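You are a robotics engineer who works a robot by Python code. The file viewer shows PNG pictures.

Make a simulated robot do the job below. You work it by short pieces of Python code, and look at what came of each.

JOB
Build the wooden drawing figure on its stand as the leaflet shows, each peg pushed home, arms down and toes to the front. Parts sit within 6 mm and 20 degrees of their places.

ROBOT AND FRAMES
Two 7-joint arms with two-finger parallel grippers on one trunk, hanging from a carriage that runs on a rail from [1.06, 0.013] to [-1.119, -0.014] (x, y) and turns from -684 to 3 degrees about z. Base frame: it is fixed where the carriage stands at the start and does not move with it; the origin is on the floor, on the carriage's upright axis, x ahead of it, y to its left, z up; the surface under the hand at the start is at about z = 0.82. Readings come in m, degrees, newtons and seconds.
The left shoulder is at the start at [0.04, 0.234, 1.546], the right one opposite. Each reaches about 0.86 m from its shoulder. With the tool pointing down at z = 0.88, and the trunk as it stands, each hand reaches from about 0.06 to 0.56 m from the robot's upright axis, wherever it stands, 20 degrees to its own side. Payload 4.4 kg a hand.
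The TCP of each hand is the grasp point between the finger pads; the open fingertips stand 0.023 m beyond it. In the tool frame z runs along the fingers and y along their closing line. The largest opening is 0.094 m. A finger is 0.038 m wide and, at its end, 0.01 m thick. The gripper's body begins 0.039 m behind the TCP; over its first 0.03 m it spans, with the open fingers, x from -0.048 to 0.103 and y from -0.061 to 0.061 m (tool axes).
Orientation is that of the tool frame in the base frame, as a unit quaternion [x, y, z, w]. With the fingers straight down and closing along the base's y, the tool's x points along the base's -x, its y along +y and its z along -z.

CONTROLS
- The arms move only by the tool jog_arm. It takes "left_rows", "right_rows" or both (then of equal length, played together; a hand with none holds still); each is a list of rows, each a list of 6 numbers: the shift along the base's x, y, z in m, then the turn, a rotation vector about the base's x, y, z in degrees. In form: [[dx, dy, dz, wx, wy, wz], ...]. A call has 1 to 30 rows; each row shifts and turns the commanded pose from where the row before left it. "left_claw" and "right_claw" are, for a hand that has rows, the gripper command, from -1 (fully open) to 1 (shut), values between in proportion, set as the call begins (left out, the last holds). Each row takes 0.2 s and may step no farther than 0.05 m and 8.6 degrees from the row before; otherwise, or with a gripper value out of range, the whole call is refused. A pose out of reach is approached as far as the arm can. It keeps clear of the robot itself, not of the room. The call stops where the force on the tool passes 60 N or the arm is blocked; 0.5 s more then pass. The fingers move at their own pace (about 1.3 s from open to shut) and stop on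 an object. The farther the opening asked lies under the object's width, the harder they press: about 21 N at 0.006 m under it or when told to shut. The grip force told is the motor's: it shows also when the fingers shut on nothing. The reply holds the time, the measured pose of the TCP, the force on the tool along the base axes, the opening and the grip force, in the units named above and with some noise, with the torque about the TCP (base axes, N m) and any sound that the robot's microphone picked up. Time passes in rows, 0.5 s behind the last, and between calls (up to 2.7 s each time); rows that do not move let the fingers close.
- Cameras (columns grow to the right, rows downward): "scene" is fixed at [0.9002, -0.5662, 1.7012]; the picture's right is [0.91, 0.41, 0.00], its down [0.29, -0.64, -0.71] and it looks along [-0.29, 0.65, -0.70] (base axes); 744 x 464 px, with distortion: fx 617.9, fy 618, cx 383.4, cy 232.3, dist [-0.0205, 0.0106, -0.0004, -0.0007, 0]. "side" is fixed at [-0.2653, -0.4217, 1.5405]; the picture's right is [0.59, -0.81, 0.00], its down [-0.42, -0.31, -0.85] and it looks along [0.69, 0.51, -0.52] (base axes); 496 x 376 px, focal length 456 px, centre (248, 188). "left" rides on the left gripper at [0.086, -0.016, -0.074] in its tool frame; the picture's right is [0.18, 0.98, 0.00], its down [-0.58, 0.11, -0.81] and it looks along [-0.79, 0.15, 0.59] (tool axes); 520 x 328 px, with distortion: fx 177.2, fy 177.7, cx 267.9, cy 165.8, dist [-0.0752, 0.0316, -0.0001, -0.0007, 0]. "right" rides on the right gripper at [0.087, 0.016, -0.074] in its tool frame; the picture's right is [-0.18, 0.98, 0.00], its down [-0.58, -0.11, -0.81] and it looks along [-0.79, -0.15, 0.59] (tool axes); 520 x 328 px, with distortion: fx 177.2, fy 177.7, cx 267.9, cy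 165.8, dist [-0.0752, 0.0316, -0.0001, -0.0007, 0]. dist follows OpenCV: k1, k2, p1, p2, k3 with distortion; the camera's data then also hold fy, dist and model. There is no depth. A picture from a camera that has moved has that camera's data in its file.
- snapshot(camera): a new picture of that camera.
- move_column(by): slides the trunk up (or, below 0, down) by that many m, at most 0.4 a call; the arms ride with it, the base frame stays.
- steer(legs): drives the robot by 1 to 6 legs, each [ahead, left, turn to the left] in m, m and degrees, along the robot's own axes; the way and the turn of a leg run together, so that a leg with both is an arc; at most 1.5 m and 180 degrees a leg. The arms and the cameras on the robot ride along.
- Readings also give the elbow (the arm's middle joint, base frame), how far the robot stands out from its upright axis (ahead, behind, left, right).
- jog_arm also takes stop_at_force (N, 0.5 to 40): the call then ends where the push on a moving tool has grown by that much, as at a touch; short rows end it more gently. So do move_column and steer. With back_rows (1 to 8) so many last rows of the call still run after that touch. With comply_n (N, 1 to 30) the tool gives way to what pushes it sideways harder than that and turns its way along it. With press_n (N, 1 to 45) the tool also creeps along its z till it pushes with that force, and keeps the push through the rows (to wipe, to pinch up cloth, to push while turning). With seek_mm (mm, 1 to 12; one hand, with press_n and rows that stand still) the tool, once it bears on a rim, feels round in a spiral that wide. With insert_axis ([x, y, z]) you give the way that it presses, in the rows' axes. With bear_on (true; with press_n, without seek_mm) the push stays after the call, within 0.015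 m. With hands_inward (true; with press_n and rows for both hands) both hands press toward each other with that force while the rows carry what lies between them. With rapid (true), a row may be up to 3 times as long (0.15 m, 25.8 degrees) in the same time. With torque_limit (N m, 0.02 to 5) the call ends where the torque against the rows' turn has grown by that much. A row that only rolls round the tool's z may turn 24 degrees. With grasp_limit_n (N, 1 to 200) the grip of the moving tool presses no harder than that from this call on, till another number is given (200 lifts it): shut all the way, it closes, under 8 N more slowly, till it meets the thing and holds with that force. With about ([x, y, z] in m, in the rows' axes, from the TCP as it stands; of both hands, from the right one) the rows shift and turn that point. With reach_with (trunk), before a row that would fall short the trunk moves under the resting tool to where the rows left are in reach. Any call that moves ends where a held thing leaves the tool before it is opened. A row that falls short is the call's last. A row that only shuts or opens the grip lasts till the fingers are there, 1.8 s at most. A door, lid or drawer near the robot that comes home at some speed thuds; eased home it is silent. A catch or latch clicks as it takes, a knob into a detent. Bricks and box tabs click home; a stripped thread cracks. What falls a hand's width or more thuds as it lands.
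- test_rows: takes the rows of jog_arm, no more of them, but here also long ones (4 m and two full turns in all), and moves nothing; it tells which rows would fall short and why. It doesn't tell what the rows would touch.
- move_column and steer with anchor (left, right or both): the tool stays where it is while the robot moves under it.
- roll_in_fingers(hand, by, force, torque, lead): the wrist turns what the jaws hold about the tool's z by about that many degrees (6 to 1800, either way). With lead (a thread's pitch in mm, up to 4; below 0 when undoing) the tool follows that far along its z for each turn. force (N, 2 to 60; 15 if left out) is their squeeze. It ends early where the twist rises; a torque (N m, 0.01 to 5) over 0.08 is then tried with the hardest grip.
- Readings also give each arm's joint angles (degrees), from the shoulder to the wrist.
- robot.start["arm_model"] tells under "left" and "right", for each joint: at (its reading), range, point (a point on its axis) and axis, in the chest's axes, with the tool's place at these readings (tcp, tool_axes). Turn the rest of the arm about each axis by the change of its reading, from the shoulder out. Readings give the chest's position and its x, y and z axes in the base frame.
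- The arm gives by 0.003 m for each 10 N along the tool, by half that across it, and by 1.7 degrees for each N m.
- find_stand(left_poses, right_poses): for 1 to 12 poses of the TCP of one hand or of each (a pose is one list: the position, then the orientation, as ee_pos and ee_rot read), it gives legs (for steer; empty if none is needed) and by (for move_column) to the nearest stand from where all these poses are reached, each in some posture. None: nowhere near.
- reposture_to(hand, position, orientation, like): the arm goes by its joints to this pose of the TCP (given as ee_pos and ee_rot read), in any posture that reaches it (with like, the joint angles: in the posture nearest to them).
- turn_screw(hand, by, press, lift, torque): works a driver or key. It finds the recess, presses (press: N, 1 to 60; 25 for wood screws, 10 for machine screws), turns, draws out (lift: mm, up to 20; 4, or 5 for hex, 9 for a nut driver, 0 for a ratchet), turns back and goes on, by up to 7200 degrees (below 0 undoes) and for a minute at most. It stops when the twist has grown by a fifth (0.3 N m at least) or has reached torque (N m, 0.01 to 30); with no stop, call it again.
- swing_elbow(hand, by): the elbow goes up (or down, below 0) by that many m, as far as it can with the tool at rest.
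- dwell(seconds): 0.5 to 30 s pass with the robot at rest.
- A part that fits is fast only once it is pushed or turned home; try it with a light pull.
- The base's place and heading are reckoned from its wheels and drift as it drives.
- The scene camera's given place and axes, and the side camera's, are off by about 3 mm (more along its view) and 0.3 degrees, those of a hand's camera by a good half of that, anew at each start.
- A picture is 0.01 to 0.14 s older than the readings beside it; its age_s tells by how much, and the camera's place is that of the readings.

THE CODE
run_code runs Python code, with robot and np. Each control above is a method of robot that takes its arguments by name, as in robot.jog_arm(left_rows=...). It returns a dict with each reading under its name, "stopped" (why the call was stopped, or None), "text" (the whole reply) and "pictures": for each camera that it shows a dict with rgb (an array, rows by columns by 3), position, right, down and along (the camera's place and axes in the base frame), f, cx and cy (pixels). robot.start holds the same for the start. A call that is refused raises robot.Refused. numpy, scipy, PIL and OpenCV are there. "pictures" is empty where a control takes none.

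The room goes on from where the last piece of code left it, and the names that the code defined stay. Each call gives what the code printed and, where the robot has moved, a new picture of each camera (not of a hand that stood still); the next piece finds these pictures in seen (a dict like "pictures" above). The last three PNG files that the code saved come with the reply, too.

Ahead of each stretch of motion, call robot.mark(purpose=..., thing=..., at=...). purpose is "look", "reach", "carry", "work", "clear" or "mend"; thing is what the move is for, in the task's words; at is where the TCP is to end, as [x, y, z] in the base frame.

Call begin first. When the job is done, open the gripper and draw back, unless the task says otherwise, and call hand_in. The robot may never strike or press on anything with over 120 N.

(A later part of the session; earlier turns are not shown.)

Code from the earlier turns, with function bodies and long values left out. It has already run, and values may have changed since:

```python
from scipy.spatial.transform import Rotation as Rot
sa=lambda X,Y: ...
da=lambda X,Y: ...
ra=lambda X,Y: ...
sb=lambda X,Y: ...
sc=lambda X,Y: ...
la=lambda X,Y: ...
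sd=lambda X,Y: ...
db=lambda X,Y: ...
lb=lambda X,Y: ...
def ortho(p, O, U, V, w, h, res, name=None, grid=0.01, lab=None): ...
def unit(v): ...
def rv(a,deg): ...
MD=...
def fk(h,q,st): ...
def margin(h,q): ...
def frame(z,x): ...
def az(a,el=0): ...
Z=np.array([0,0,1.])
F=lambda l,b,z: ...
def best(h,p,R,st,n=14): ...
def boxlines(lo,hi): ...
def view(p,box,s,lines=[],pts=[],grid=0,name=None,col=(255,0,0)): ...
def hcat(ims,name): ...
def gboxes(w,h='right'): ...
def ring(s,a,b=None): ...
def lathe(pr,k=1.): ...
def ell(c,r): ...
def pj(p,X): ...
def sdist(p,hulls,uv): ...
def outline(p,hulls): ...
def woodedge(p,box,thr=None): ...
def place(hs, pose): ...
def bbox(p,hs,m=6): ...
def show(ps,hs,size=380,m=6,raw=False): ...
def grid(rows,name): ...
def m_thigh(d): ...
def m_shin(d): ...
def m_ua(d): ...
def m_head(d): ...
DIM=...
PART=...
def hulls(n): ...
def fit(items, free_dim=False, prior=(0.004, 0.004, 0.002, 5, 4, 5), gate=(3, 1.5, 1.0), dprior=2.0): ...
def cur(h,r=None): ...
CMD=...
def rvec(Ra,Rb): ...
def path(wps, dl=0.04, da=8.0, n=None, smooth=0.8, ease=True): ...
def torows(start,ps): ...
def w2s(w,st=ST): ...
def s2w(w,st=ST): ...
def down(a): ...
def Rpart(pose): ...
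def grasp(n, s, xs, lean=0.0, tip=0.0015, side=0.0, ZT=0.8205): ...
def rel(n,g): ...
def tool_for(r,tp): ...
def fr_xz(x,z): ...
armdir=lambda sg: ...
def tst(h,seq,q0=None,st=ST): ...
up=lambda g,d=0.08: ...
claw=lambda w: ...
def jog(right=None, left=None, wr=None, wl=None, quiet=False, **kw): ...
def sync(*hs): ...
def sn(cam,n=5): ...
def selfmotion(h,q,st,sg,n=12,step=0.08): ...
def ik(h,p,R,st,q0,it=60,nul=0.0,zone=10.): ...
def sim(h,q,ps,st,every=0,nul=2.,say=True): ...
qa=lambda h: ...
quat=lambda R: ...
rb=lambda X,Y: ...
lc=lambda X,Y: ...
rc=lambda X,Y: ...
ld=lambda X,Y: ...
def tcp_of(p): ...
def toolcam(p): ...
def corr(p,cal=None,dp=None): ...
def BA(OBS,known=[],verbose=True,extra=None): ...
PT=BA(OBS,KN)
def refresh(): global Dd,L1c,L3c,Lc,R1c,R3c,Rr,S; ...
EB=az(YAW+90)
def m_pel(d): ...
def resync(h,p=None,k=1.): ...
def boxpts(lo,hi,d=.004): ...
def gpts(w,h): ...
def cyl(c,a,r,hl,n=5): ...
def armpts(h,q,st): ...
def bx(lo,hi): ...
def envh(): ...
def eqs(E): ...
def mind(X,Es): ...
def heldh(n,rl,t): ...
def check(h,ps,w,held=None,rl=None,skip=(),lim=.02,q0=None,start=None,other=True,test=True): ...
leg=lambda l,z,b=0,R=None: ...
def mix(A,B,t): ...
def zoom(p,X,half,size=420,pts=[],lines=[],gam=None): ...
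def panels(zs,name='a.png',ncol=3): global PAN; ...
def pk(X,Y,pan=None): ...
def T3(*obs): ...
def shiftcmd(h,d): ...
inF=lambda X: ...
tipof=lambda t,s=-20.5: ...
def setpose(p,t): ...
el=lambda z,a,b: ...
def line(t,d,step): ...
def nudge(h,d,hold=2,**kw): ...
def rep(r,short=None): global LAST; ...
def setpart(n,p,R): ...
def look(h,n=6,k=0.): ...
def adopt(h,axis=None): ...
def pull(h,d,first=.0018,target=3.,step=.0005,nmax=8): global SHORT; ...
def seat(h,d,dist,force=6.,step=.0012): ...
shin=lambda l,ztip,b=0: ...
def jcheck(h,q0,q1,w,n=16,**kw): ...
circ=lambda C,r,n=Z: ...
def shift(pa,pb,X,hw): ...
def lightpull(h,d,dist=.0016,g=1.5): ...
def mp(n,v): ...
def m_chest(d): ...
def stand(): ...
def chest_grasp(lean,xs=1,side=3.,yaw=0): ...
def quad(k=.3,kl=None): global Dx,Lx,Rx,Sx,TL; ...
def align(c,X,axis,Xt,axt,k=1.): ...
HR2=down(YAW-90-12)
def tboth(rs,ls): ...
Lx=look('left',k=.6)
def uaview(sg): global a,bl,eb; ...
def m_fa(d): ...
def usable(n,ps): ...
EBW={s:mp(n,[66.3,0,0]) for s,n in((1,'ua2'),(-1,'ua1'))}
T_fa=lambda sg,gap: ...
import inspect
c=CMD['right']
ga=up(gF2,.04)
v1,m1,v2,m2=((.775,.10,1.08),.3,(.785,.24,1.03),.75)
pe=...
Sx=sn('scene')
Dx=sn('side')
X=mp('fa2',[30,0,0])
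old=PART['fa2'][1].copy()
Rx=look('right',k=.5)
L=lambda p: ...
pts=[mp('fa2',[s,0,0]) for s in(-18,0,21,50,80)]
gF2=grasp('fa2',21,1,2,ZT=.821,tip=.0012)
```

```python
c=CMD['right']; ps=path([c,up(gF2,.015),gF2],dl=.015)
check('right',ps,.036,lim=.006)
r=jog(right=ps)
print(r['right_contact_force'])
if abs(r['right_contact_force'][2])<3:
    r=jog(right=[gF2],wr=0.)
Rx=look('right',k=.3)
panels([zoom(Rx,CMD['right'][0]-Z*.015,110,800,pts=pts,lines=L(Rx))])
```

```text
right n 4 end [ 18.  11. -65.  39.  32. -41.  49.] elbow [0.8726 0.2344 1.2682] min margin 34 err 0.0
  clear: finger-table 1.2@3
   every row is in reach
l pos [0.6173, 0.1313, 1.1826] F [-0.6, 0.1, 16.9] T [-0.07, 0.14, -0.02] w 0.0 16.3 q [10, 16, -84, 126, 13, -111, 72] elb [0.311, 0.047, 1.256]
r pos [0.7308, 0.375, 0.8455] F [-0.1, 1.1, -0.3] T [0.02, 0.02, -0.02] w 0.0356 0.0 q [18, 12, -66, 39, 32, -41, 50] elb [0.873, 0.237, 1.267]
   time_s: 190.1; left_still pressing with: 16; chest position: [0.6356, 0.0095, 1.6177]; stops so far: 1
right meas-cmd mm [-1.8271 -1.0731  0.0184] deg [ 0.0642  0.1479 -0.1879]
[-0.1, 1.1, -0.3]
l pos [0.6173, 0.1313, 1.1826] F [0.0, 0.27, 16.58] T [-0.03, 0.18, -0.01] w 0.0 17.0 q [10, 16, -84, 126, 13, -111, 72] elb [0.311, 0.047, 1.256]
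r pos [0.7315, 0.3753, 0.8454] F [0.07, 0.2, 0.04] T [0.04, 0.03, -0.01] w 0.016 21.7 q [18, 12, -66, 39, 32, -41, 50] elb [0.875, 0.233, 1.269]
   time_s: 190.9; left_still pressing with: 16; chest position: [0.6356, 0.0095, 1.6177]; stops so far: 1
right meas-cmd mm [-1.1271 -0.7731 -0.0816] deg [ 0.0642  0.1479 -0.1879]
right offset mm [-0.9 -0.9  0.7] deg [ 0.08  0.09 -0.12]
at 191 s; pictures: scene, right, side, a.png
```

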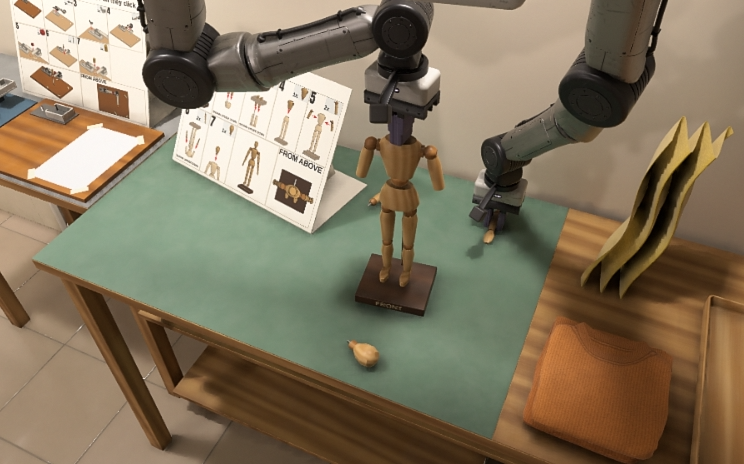

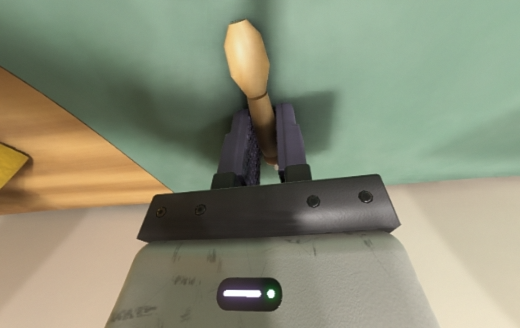

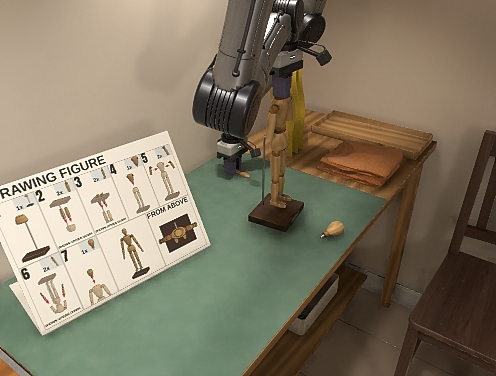

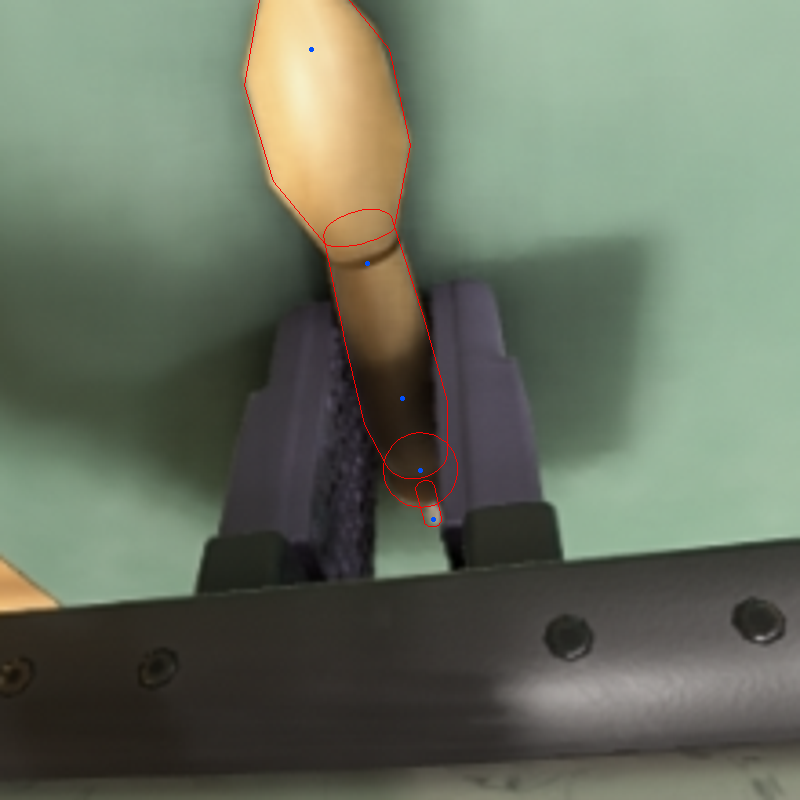

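```python
RL=rel('fa2',tcp_of(Rx)); print(RL[0]*1000,np.round(RL[1],3))
RL=(RL[0]*[1,0,1],RL[1])
t1=tool_for(RL,T_fa(1,.009)); c=CMD['right']
print(t1[0],np.round(t1[1],2))
ad=armdir(1)
pf=path([c,(c[0]+[0,-.004,.04],mix(c[1],t1[1],.02)),(np.array([.745,.26,.97]),mix(c[1],t1[1],.45)),(t1[0]+ad*.03+[.015,.03,0],mix(c[1],t1[1],.88)),(t1[0]+ad*.012,t1[1]),t1],dl=.035,da=8,smooth=.7)
print(len(pf)); Q=check('right',pf,.016,'fa2',RL,lim=.03)
```

```text
[-21.3824  -0.4305  15.7558] [[ 0.999  0.001  0.033]
 [-0.002 -0.996  0.09 ]
 [ 0.033 -0.09  -0.995]]
[0.7066 0.147  1.0362] [[ 0.29  0.23 -0.93]
 [ 0.04 -0.97 -0.23]
 [-0.96  0.03 -0.29]]
17
right n 17 end [  5.  43. -85.  90. -16.  28.  23.] elbow [1.0772 0.1782 1.3249] min margin 39 err 0.0
  clear: part-ua2 8.3@16, part-table 8.6@0, finger-table 9.9@0, finger-ua2 26.7@16, part-pel 29.3@16, arm-bag 37.5@4
   every row is in reach
at 191 s; pictures: scene, side
```

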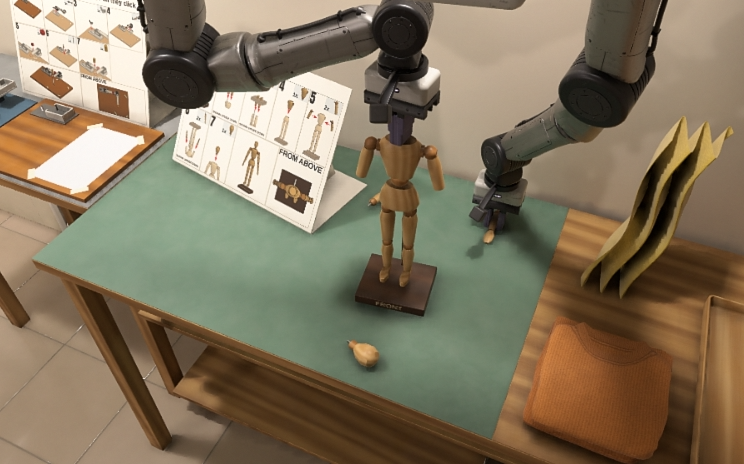

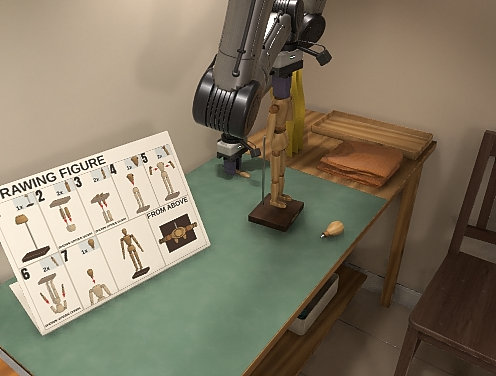

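```python
RL=(RL[0],RL[1]@Rot.from_rotvec([np.radians(-3),0,0]).as_matrix()); print(np.round(RL[1],3))
t1=tool_for(RL,T_fa(1,.009))
pf=path([c,(c[0]+[0,-.004,.04],mix(c[1],t1[1],.02)),(np.array([.742,.26,.97]),mix(c[1],t1[1],.42)),(t1[0]+ad*.03+[.015,.03,0],mix(c[1],t1[1],.88)),(t1[0]+ad*.012,t1[1]),t1],dl=.035,da=8,smooth=.7)
Q=check('right',pf,.016,'fa2',RL,lim=.03)
robot.mark(purpose='carry',thing='far forearm',at=[float(x) for x in t1[0]])
r=jog(right=pf)
quad(k=.4)
def vw(sg,hc,X=None,h=None):
    t=tcp_of(hc); tp=tipof(t,-18); pts=[tp,tipof(t,0),EBW[sg]]; X=EBW[sg]+armdir(sg)*.005
    ln=[circ(EBW[sg],.0022,armdir(sg))]
    panels([zoom(hc,X,25,500,pts=pts,lines=ln,gam=.7),zoom(Sx,X,20,500,pts=pts),zoom(Dx,X,16,500,pts=pts),zoom(Lx if hc is Rx else Rx,X,25,500,pts=pts)],ncol=2)
vw(1,Rx)
```

```text
[[ 0.999 -0.001  0.033]
 [-0.002 -0.999  0.038]
 [ 0.033 -0.038 -0.999]]
right n 17 end [ -1.  43. -77.  90. -21.  28.  25.] elbow [1.0814 0.1506 1.3219] min margin 39 err 0.0
  clear: part-ua2 8.3@16, part-table 8.6@0, finger-table 9.8@0, finger-ua2 26.7@16, part-pel 29.3@16, arm-bag 38.4@3
   every row is in reach
l pos [0.6172, 0.1313, 1.1826] F [-0.2, 0.4, 17.6] T [-0.06, 0.16, -0.01] w 0.0 16.3 q [10, 16, -84, 126, 13, -111, 72] elb [0.311, 0.047, 1.256]
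r pos [0.7067, 0.1451, 1.0358] F [-0.6, -0.1, 0.1] T [-0.01, -0.02, 0.03] w 0.016 21.0 q [-1, 43, -77, 90, -21, 27, 25] elb [1.082, 0.153, 1.323]
   time_s: 194.7; left_still pressing with: 16; chest position: [0.6356, 0.0095, 1.6174]; stops so far: 1
right meas-cmd mm [-0.06   -1.0932 -0.4027] deg [ 0.0044 -0.2619 -0.0296]
right offset mm [-0.2 -0.5  0.3] deg [ 0.02 -0.26  0.03]
at 195 s; pictures: scene, right, side, a.png
```

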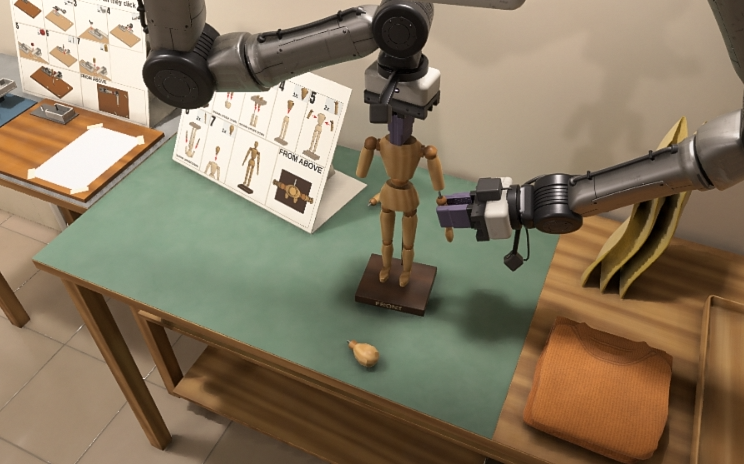

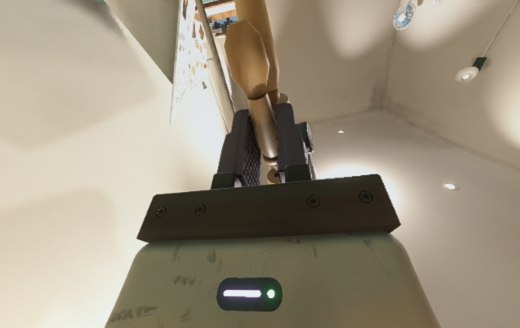

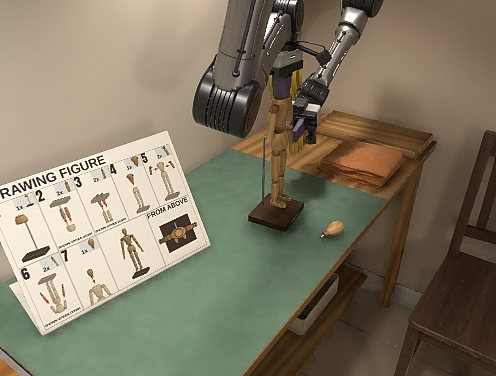

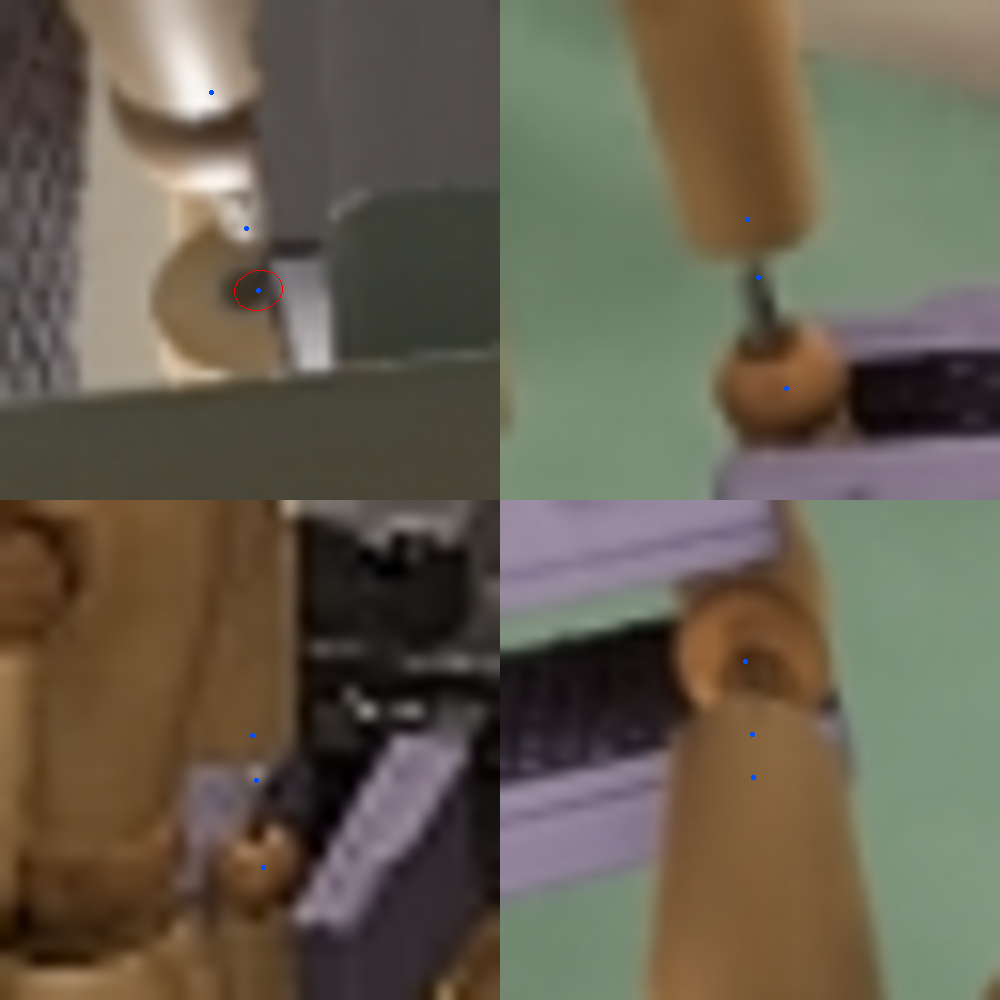

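```python
c=CMD['right']; t=(c[0]-ad*.006-c[1][:,2]*.0006,c[1])
robot.mark(purpose='work',thing='far forearm peg into the elbow',at=[float(x) for x in t[0]-ad*.013])
r=jog(right=line(c,t[0]-c[0],.003))
quad(k=.4); vw(1,Rx)
```

```text
l pos [0.6173, 0.1313, 1.1826] F [0.0, -0.4, 16.3] T [-0.06, 0.14, 0.01] w 0.0 17.0 q [10, 16, -84, 126, 13, -111, 72] elb [0.311, 0.047, 1.256]
r pos [0.7044, 0.1444, 1.0421] F [-0.1, 0.4, 0.5] T [0.0, -0.02, 0.04] w 0.016 21.2 q [-1, 43, -77, 92, -21, 26, 26] elb [1.086, 0.152, 1.326]
   time_s: 195.7; left_still pressing with: 16; chest position: [0.6356, 0.0095, 1.6174]; stops so far: 1
right meas-cmd mm [-1.3225 -1.4752 -0.1839] deg [-0.0857 -0.2557  0.031 ]
right offset mm [-0.3 -1.2  0.6] deg [-0.08 -0.23 -0.  ]
at 196 s; pictures: scene, right, side, a.png
```

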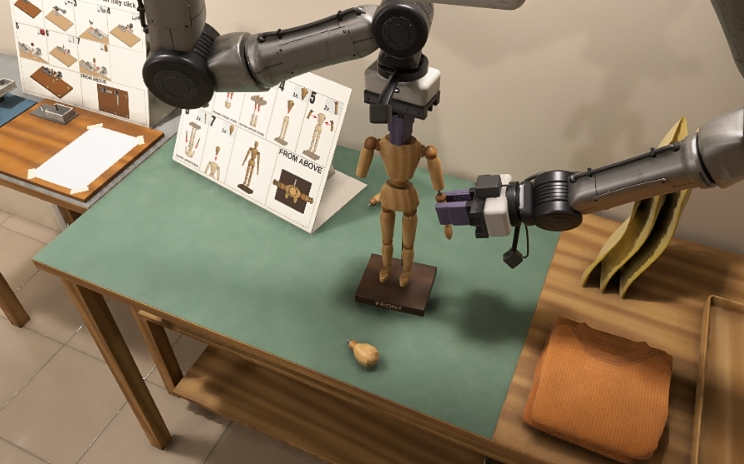

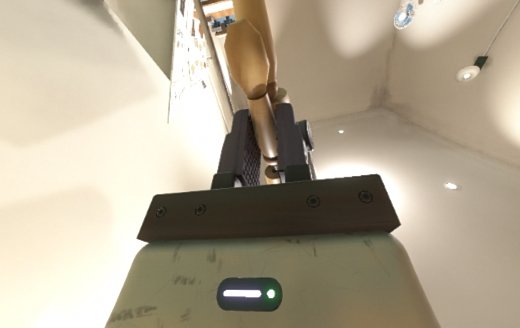

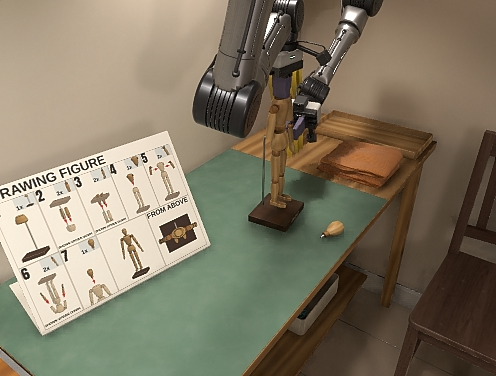

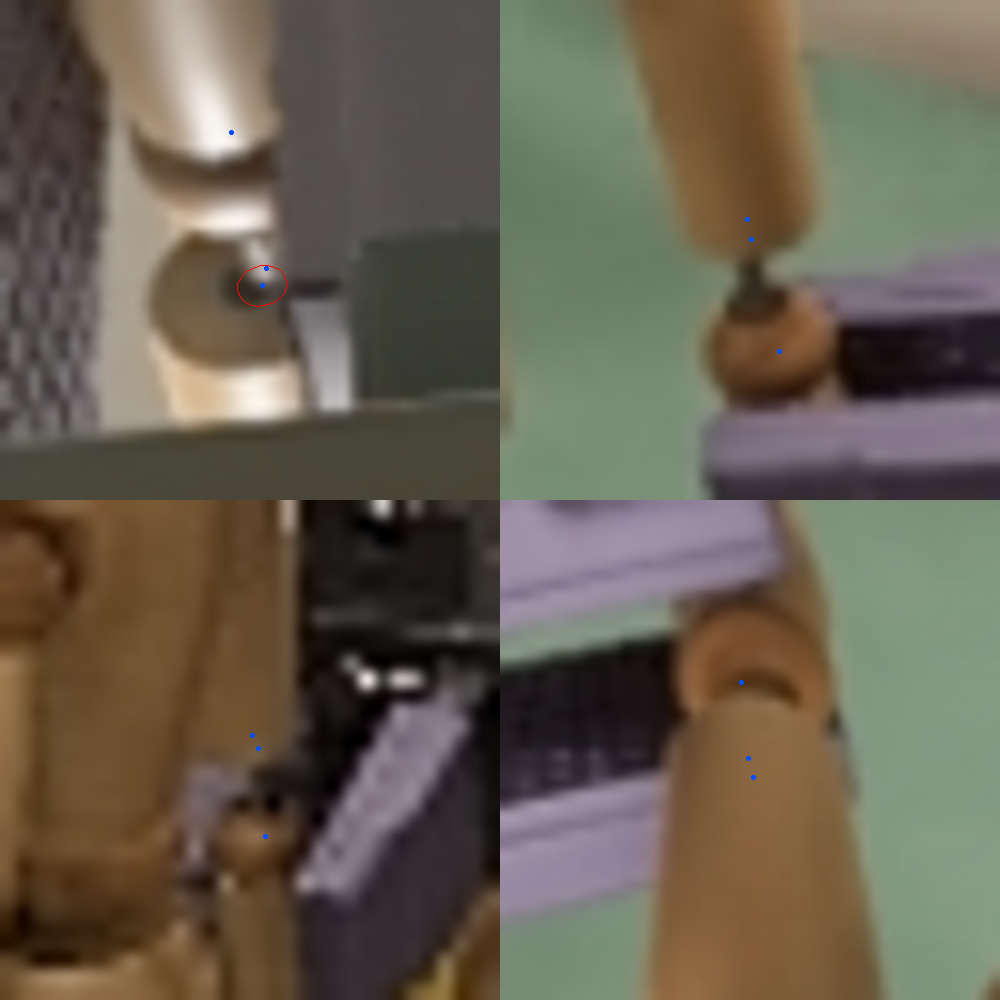

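```python
SHORT='right'
c=CMD['right']; d=-c[1][:,1]*.0016-c[1][:,2]*.001-ad*.001
r=nudge('right',d,hold=0)
quad(k=0); vw(1,Rx)
```

```text
r [0.7047, 0.1482, 1.0425] F [-0.1, 0.7, 0.1] T [0.01, 0.0, -0.01] 0.016 None None
right meas-cmd mm [-1.301   1.0862 -1.2649] deg [-0.0528  0.0897 -0.1332]
right offset mm [-1.8  1.3 -0.8] deg [ 0.03 -0.01 -0.13]
at 196 s; pictures: scene, side, a.png
```

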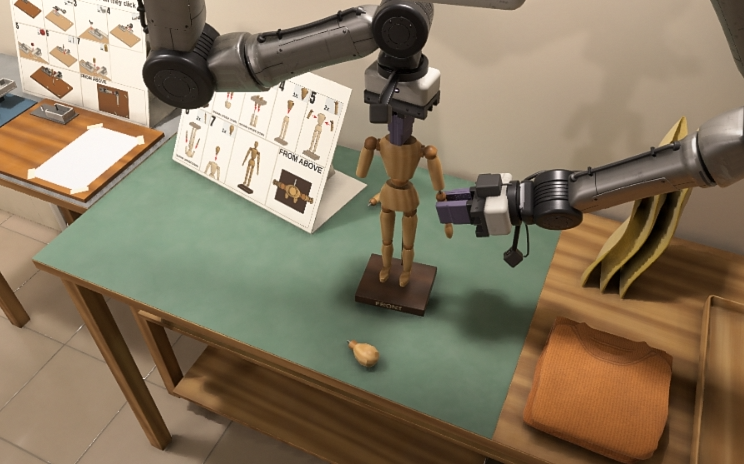

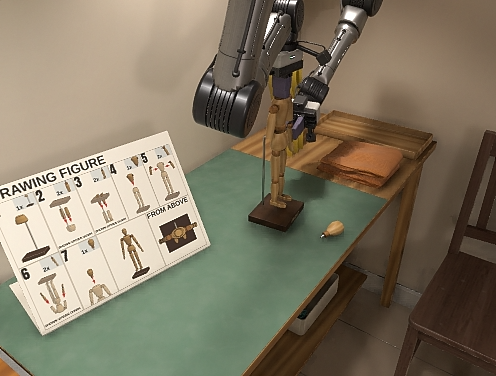

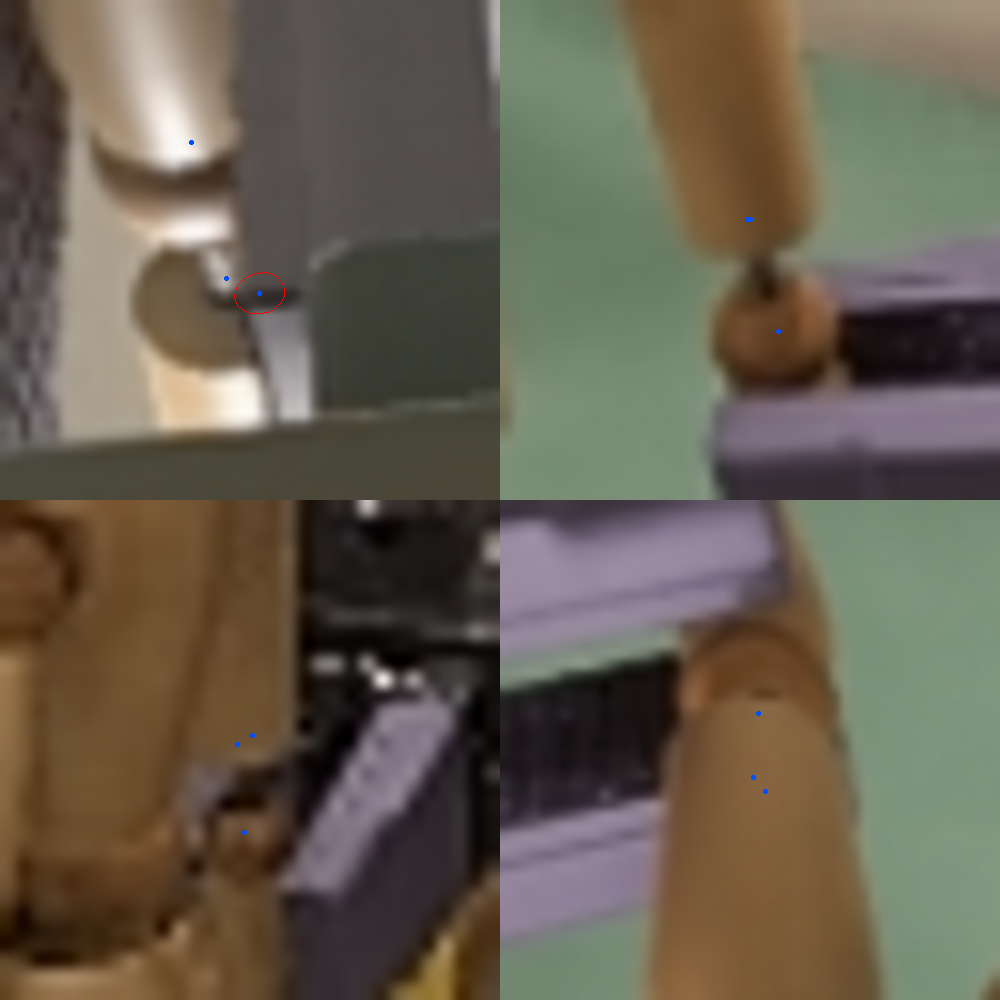

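```python
c=CMD['right']
r=seat('right',-ad-c[1][:,2]*.03,.016,force=5.5,step=.0012); print(r['text'][-400:])
quad(k=0); vw(1,Rx)
```

```text
r [0.7006, 0.1461, 1.055] F [0.8, -3.0, -1.8] T [-0.06, 0.0, 0.03] 0.016 snap stopped in row 13 (right hand): the force on the tool changed by as much as was asked; the commanded pose now lies on the row's line, as far along as the tool got
right meas-cmd mm [-1.759  -0.5076 -4.3367] deg [-0.2219 -0.0855  0.0012]
  went 11.9 mm
ot x, y, heading: [0.6368, 0.0095, 102.4]
stands out: [0.267, 0.094, 0.376, 0.551]
chest position: [0.6356, 0.0093, 1.6175]
chest axes: [[-0.2173, 0.9761, -0.0001], [-0.9761, -0.2173, 0.0], [0.0, 0.0001, 1.0]]
heard: snap
stops so far: 1
stopped in row 13 (right hand): the force on the tool changed by as much as was asked; the commanded pose now lies on the row's line, as far along as the tool got
right offset mm [-2.1 -0.3 -0.5] deg [-0.21 -0.03 -0.03]
at 199 s; pictures: scene, right, side, a.png
```

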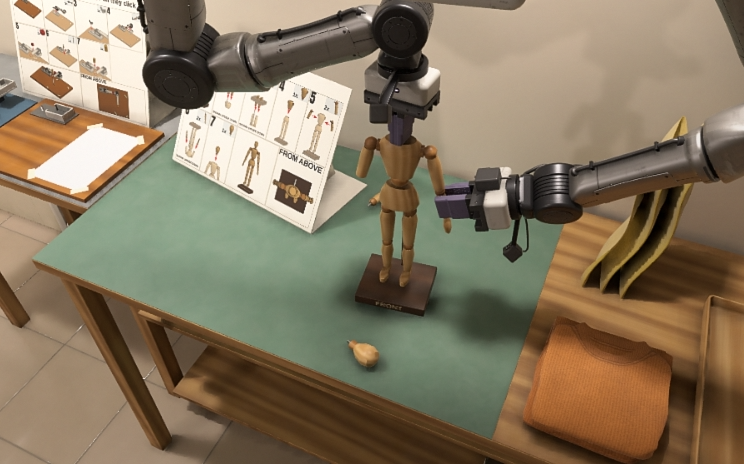

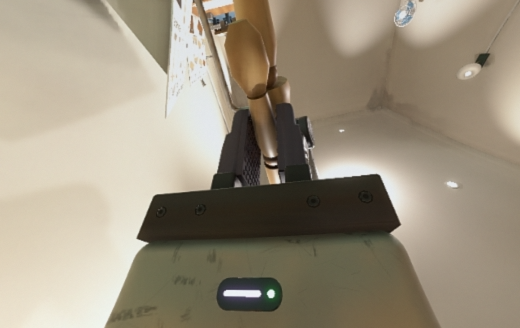

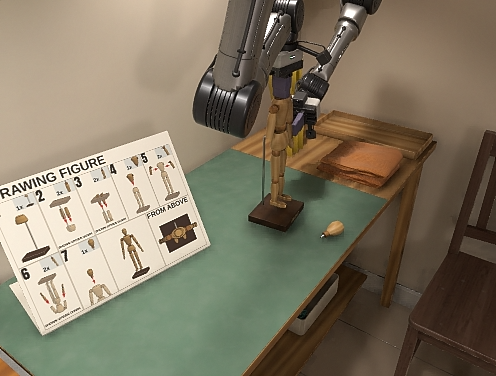

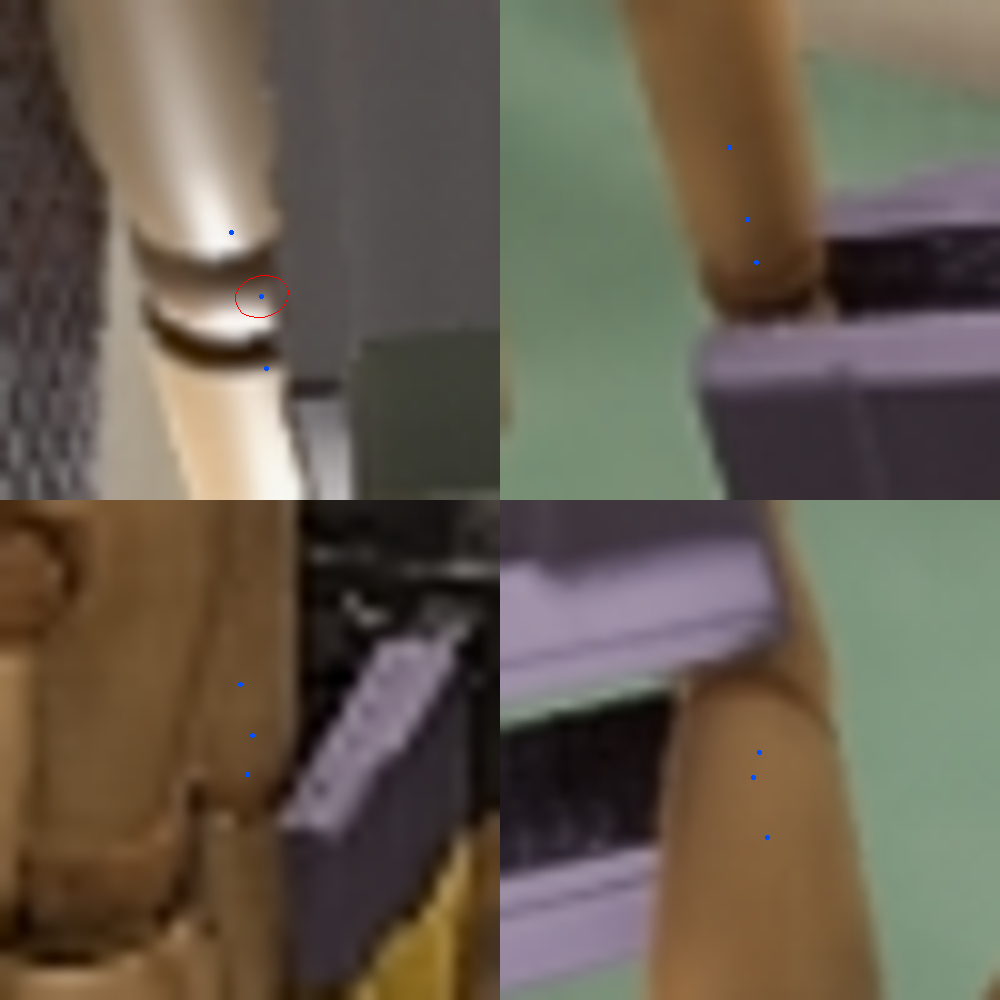

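```python
robot.mark(purpose='work',thing='light pull on the far forearm',at=[float(x) for x in CMD['right'][0]+ad*.0016])
ok=lightpull('right',ad-EB*.25,dist=.0017); print(ok)
```

```text
r [0.7006, 0.1462, 1.055] F [0.98, -2.85, -1.24] T [0.02, -0.02, 0.01] 0.0168 None None
right meas-cmd mm [-2.686  -0.5364 -0.3732] deg [-0.3283  0.0662  0.0701]
r [0.7005, 0.1461, 1.055] F [0.46, -1.62, -1.08] T [-0.03, -0.04, 0.04] 0.0171 None None
right meas-cmd mm [-3.2673 -0.2892  1.2198] deg [-0.2219 -0.0855  0.0012]
True
at 201 s; pictures: scene, side
```

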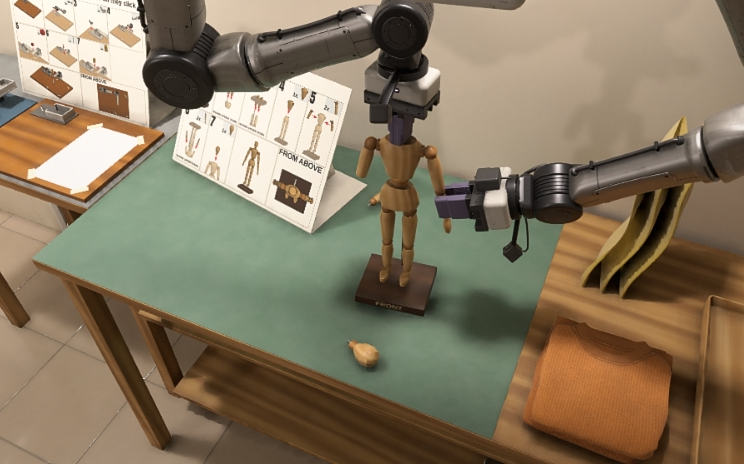

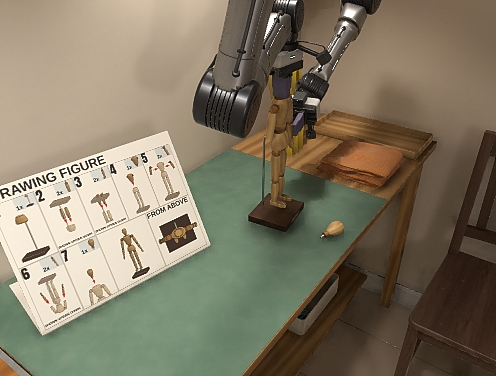

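```python
ps=line(CMD['right'],unit(ad-EB*.3)*.0014,.0007); r=jog(right=ps+ps[-1:]*2)
```

```text
r [0.702, 0.1459, 1.0525] F [0.26, -1.09, 2.24] T [0.02, 0.02, 0.03] 0.0174 None None
right meas-cmd mm [-2.1682 -0.1405  0.0151] deg [-0.2784  0.321  -0.4142]
at 202 s; pictures: scene, side
```

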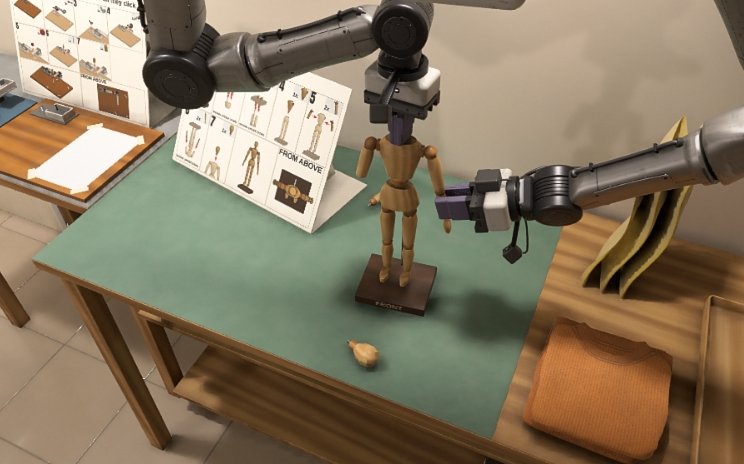

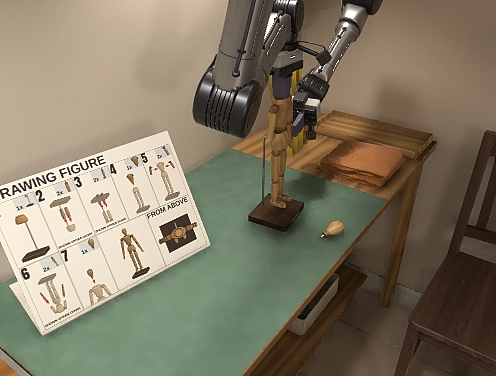

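```python
tf=T_fa(1,-.010); setpart('fa2',*tf)
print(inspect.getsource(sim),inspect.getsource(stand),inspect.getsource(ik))
print(np.round(HR2,3)); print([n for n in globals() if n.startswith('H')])
CMD['left']=(cur('left')[0],HR2)
print(PART['fa1'])
DZ=0
cl=CMD['left']
for lean in(2,8,14):
  for side in(0,):
    g=grasp('fa1',21,-1,lean,side=side,ZT=.821,tip=.0012)
    ps=path([cl,up(cl,.025),(np.array([.55,.23,1.19]),mix(cl[1],g[1],.4)),(g[0]+[0.02,-0.01,.12],g[1]),up(g,.04),g],dl=.04)
    print(lean,side,g[0]); Q=check('left',ps,.036,lim=.04,other=False)
```

```text
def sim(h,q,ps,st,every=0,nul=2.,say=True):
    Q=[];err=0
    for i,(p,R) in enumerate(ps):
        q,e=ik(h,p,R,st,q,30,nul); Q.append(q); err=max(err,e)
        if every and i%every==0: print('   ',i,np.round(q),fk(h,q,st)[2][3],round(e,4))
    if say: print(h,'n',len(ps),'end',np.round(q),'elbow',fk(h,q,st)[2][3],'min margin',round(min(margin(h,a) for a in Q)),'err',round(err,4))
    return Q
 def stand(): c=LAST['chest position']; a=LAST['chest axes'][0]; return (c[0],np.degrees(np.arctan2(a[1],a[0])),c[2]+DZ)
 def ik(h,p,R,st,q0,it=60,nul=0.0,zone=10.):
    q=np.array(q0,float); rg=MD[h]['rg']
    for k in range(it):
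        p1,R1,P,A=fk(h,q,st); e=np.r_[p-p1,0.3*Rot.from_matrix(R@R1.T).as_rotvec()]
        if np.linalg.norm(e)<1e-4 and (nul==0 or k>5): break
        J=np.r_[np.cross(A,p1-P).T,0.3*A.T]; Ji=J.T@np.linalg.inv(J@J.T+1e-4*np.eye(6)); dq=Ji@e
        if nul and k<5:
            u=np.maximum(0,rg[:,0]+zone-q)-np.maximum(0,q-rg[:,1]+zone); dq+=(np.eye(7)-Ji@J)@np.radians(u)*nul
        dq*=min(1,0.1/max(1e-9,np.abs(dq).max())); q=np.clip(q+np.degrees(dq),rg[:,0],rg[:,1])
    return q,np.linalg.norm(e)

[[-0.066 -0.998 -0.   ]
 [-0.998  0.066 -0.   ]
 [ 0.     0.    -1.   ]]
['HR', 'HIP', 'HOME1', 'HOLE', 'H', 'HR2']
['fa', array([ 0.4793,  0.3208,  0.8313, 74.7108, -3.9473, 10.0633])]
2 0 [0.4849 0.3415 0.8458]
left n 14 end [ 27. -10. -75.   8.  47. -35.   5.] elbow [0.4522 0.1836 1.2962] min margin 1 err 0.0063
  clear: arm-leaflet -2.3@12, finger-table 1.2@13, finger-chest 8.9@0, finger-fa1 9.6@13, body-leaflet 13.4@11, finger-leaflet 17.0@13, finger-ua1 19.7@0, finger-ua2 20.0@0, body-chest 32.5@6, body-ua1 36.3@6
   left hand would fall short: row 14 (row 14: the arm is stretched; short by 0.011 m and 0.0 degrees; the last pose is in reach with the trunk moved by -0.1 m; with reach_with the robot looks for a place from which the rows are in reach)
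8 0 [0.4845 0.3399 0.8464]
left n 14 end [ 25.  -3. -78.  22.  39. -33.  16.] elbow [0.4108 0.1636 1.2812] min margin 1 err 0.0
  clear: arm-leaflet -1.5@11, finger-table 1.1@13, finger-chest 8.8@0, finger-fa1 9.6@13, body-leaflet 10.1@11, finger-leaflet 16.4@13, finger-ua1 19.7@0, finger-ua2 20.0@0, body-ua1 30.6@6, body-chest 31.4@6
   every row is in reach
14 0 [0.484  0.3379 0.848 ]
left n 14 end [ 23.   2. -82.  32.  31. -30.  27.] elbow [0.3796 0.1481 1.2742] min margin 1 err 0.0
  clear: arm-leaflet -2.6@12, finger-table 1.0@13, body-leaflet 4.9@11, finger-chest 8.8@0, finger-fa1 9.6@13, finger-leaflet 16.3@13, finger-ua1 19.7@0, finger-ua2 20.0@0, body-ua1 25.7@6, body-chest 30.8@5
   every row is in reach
at 202 s; pictures: scene, side
```

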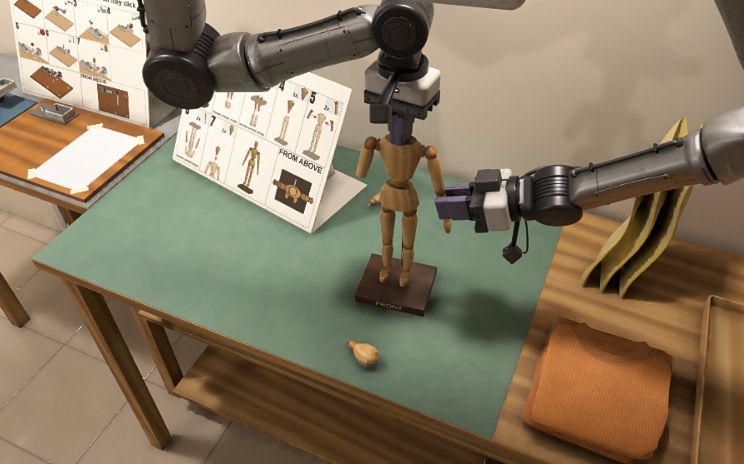

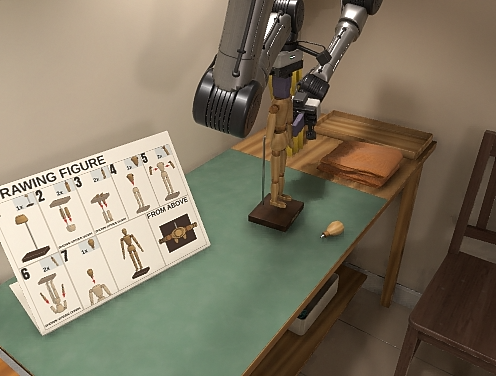

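```python
print({k:np.round(PT[k],3) for k in PT if k.startswith('lf')})
for DZ in(0,-.04):
 for lean in(2,8):
  for side in(15,22,30):
    g=grasp('fa1',21,-1,lean,side=side,ZT=.821,tip=.0012)
    bk=lambda d:(g[0]-g[1][:,2]*d,g[1])
    ps=path([cl,up(cl,.025),(np.array([.58,.25,1.19]),mix(cl[1],g[1],.4)),(bk(.15)[0]+[0.01,0.0,0],g[1]),bk(.04),g],dl=.04)
    print(DZ,lean,side,g[0],g[1][:,2]); Q=check('left',ps,.034,lim=.04,other=False,test=False,skip=('ua2','fa1'))
DZ=0
```

```text
{'lfBR': array([0.404, 0.188, 0.824]), 'lfBL': array([-0.007,  0.274,  0.823]), 'lfTR': array([0.431, 0.336, 1.085]), 'lfFoot': array([0.441, 0.377, 0.822])}
0 2 15 [0.4905 0.3402 0.8512] [-0.2578  0.0377 -0.9654]
left n 14 end [ 26. -14. -86.   5.  29. -39.  29.] elbow [0.4828 0.1765 1.2987] min margin 0 err 0.0069
  clear: finger-table 0.3@13, finger-chest 8.8@0, finger-ua1 20.5@0, finger-leaflet 21.6@13, body-chest 28.5@5, arm-leaflet 30.6@13, body-ua1 37.1@6, body-leaflet 39.8@12
0 2 22 [0.4941 0.3392 0.8531] [-0.3688  0.0708 -0.9268]
left n 14 end [ 25. -14. -92.   9.  23. -45.  39.] elbow [0.4844 0.1698 1.2955] min margin 0 err 0.0121
  clear: finger-table -0.1@13, finger-chest 8.8@0, body-chest 18.3@6, finger-ua1 20.5@0, body-rod 22.4@8, finger-leaflet 23.6@13, body-ua1 34.9@6, arm-leaflet 50.0@13
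0 2 30 [0.4988 0.3379 0.8548] [-0.4885  0.1079 -0.8658]
left n 15 end [  25.  -16. -101.    7.   22.  -50.   46.] elbow [0.5003 0.1624 1.2962] min margin 0 err 0.0205
  clear: finger-table -0.6@14, body-chest 7.7@6, body-rod 7.8@9, finger-chest 8.6@0, finger-ua1 20.4@0, body-ua1 26.5@6, finger-leaflet 27.3@14, body-pel 33.8@8
0 8 15 [0.49   0.3379 0.8518] [-0.228   0.138  -0.9638]
left n 14 end [ 25.  -7. -88.  20.  20. -41.  39.] elbow [0.4374 0.1631 1.283 ] min margin 0 err 0.0
  clear: finger-table 0.2@13, finger-chest 8.8@0, finger-ua1 20.5@0, body-chest 21.1@6, finger-leaflet 21.3@13, body-ua1 24.2@6, arm-leaflet 30.6@13, body-leaflet 34.1@13
0 8 22 [0.4934 0.3366 0.8535] [-0.3379  0.1708 -0.9256]
left n 14 end [ 24. -14. -93.   8.  17. -40.  44.] elbow [0.4846 0.1629 1.2919] min margin 0 err 0.0024
  clear: finger-table -0.2@13, finger-chest 8.8@0, body-chest 9.3@6, finger-ua1 20.5@0, body-rod 21.9@9, body-ua1 22.6@6, finger-leaflet 23.1@13, body-pel 36.5@8, arm-leaflet 47.9@12
0 8 30 [0.4981 0.335  0.855 ] [-0.4566  0.2075 -0.8651]
left n 14 end [  23.  -15. -101.    9.   15.  -47.   52.] elbow [0.493  0.1559 1.2907] min margin 0 err 0.0115
  clear: body-chest -3.5@6, body-rod -1.5@9, finger-table -0.6@13, finger-chest 8.8@0, body-pel 14.5@9, body-ua1 14.9@6, finger-ua1 20.5@0, finger-leaflet 26.4@13, body-thB 29.4@8, body-thA 33.2@8, arm-rod 37.5@9, arm-chest 45.1@13, arm-ua1 47.7@13
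-0.04 2 15 [0.4905 0.3402 0.8512] [-0.2578  0.0377 -0.9654]
left n 14 end [  32.    2. -102.   42.   34.  -56.   45.] elbow [0.3761 0.1887 1.2554] min margin 0 err 0.0118
  clear: finger-table 0.3@13, finger-chest 8.8@0, arm-leaflet 18.4@13, finger-ua1 20.5@0, finger-leaflet 21.6@13, body-chest 28.5@5, body-ua1 37.1@6, body-leaflet 39.8@12
-0.04 2 22 [0.4941 0.3392 0.8531] [-0.3688  0.0708 -0.9268]
left n 14 end [  32.   -2. -107.   39.   33.  -60.   51.] elbow [0.3981 0.1931 1.2574] min margin 0 err 0.012
  clear: finger-table -0.1@13, finger-chest 8.8@0, body-chest 18.3@6, finger-ua1 20.5@0, body-rod 22.4@8, finger-leaflet 23.6@13, arm-leaflet 31.3@13, body-ua1 34.9@6
-0.04 2 30 [0.4988 0.3379 0.8548] [-0.4885  0.1079 -0.8658]
left n 15 end [  32.   -7. -115.   32.   33.  -63.   55.] elbow [0.4332 0.1922 1.2587] min margin 0 err 0.0121
  clear: finger-table -0.6@14, body-chest 7.7@6, body-rod 7.8@9, finger-chest 8.6@0, finger-ua1 20.4@0, body-ua1 26.5@6, finger-leaflet 27.3@14, body-pel 33.8@8, arm-leaflet 48.1@13
-0.04 8 15 [0.49   0.3379 0.8518] [-0.228   0.138  -0.9638]
left n 14 end [  32.    5. -104.   48.   28.  -53.   53.] elbow [0.3572 0.1838 1.2544] min margin 0 err 0.0119
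  clear: finger-table 0.2@13, finger-chest 8.8@0, arm-leaflet 16.8@13, finger-ua1 20.5@0, body-chest 21.1@6, finger-leaflet 21.3@13, body-ua1 24.2@6, body-leaflet 34.1@13
-0.04 8 22 [0.4934 0.3366 0.8535] [-0.3379  0.1708 -0.9256]
left n 14 end [  33.    1. -110.   45.   26.  -58.   58.] elbow [0.378  0.1901 1.2562] min margin 0 err 0.0121
  clear: finger-table -0.2@13, finger-chest 8.8@0, body-chest 9.3@6, finger-ua1 20.5@0, body-rod 21.9@9, body-ua1 22.6@6, finger-leaflet 23.1@13, arm-leaflet 29.1@13, body-pel 36.5@8
-0.04 8 30 [0.4981 0.335  0.855 ] [-0.4566  0.2075 -0.8651]
left n 14 end [  33.   -4. -116.   40.   26.  -63.   62.] elbow [0.4094 0.1922 1.257 ] min margin 0 err 0.0122
  clear: body-chest -3.5@6, body-rod -1.5@9, finger-table -0.6@13, finger-chest 8.8@0, body-pel 14.5@9, body-ua1 14.9@6, finger-ua1 20.5@0, finger-leaflet 26.4@13, body-thB 29.4@8, body-thA 33.2@8, arm-rod 42.7@10, arm-leaflet 45.6@13
at 202 s; pictures: none, as the robot has not moved
```

```python
print(MD['left']['rg'].T,MD['right']['rg'].T); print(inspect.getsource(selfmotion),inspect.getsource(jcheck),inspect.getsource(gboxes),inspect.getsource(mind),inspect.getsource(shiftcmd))
print(fk('left',qa('left'),stand())[2])
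```

```text
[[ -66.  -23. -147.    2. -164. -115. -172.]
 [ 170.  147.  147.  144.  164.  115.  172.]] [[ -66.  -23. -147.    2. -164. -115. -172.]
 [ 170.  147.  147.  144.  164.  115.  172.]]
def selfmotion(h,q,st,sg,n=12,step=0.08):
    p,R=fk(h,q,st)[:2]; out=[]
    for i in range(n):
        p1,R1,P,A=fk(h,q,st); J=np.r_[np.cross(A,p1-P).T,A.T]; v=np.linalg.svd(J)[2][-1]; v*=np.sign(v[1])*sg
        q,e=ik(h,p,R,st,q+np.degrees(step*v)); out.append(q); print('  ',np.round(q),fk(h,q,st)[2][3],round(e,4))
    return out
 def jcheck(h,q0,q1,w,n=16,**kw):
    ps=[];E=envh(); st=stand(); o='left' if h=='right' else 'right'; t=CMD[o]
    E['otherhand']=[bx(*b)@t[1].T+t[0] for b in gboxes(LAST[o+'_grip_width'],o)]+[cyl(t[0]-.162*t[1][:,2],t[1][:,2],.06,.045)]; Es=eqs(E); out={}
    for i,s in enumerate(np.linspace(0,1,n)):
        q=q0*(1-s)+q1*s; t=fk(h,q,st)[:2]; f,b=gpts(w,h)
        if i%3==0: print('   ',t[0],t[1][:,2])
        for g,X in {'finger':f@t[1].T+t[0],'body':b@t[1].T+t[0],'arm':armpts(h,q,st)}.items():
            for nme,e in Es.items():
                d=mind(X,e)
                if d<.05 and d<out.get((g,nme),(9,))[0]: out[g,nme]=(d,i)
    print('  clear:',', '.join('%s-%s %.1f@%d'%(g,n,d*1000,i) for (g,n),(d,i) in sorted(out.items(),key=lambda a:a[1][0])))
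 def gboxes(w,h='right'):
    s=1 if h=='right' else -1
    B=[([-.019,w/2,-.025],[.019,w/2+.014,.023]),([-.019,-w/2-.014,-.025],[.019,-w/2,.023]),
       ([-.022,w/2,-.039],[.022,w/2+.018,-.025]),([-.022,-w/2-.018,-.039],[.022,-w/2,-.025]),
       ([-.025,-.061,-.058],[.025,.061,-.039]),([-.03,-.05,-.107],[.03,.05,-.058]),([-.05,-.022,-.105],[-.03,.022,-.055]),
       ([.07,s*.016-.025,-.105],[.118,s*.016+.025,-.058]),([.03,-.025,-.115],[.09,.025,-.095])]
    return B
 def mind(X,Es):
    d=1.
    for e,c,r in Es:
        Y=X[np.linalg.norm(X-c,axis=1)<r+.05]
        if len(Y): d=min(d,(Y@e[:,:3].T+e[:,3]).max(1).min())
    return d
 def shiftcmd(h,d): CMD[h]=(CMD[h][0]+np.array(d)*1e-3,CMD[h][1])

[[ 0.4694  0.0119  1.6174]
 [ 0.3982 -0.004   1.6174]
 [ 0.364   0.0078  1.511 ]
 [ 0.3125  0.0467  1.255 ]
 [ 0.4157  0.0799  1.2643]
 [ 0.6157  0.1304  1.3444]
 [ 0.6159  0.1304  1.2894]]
at 202 s; pictures: none, as the robot has not moved
```

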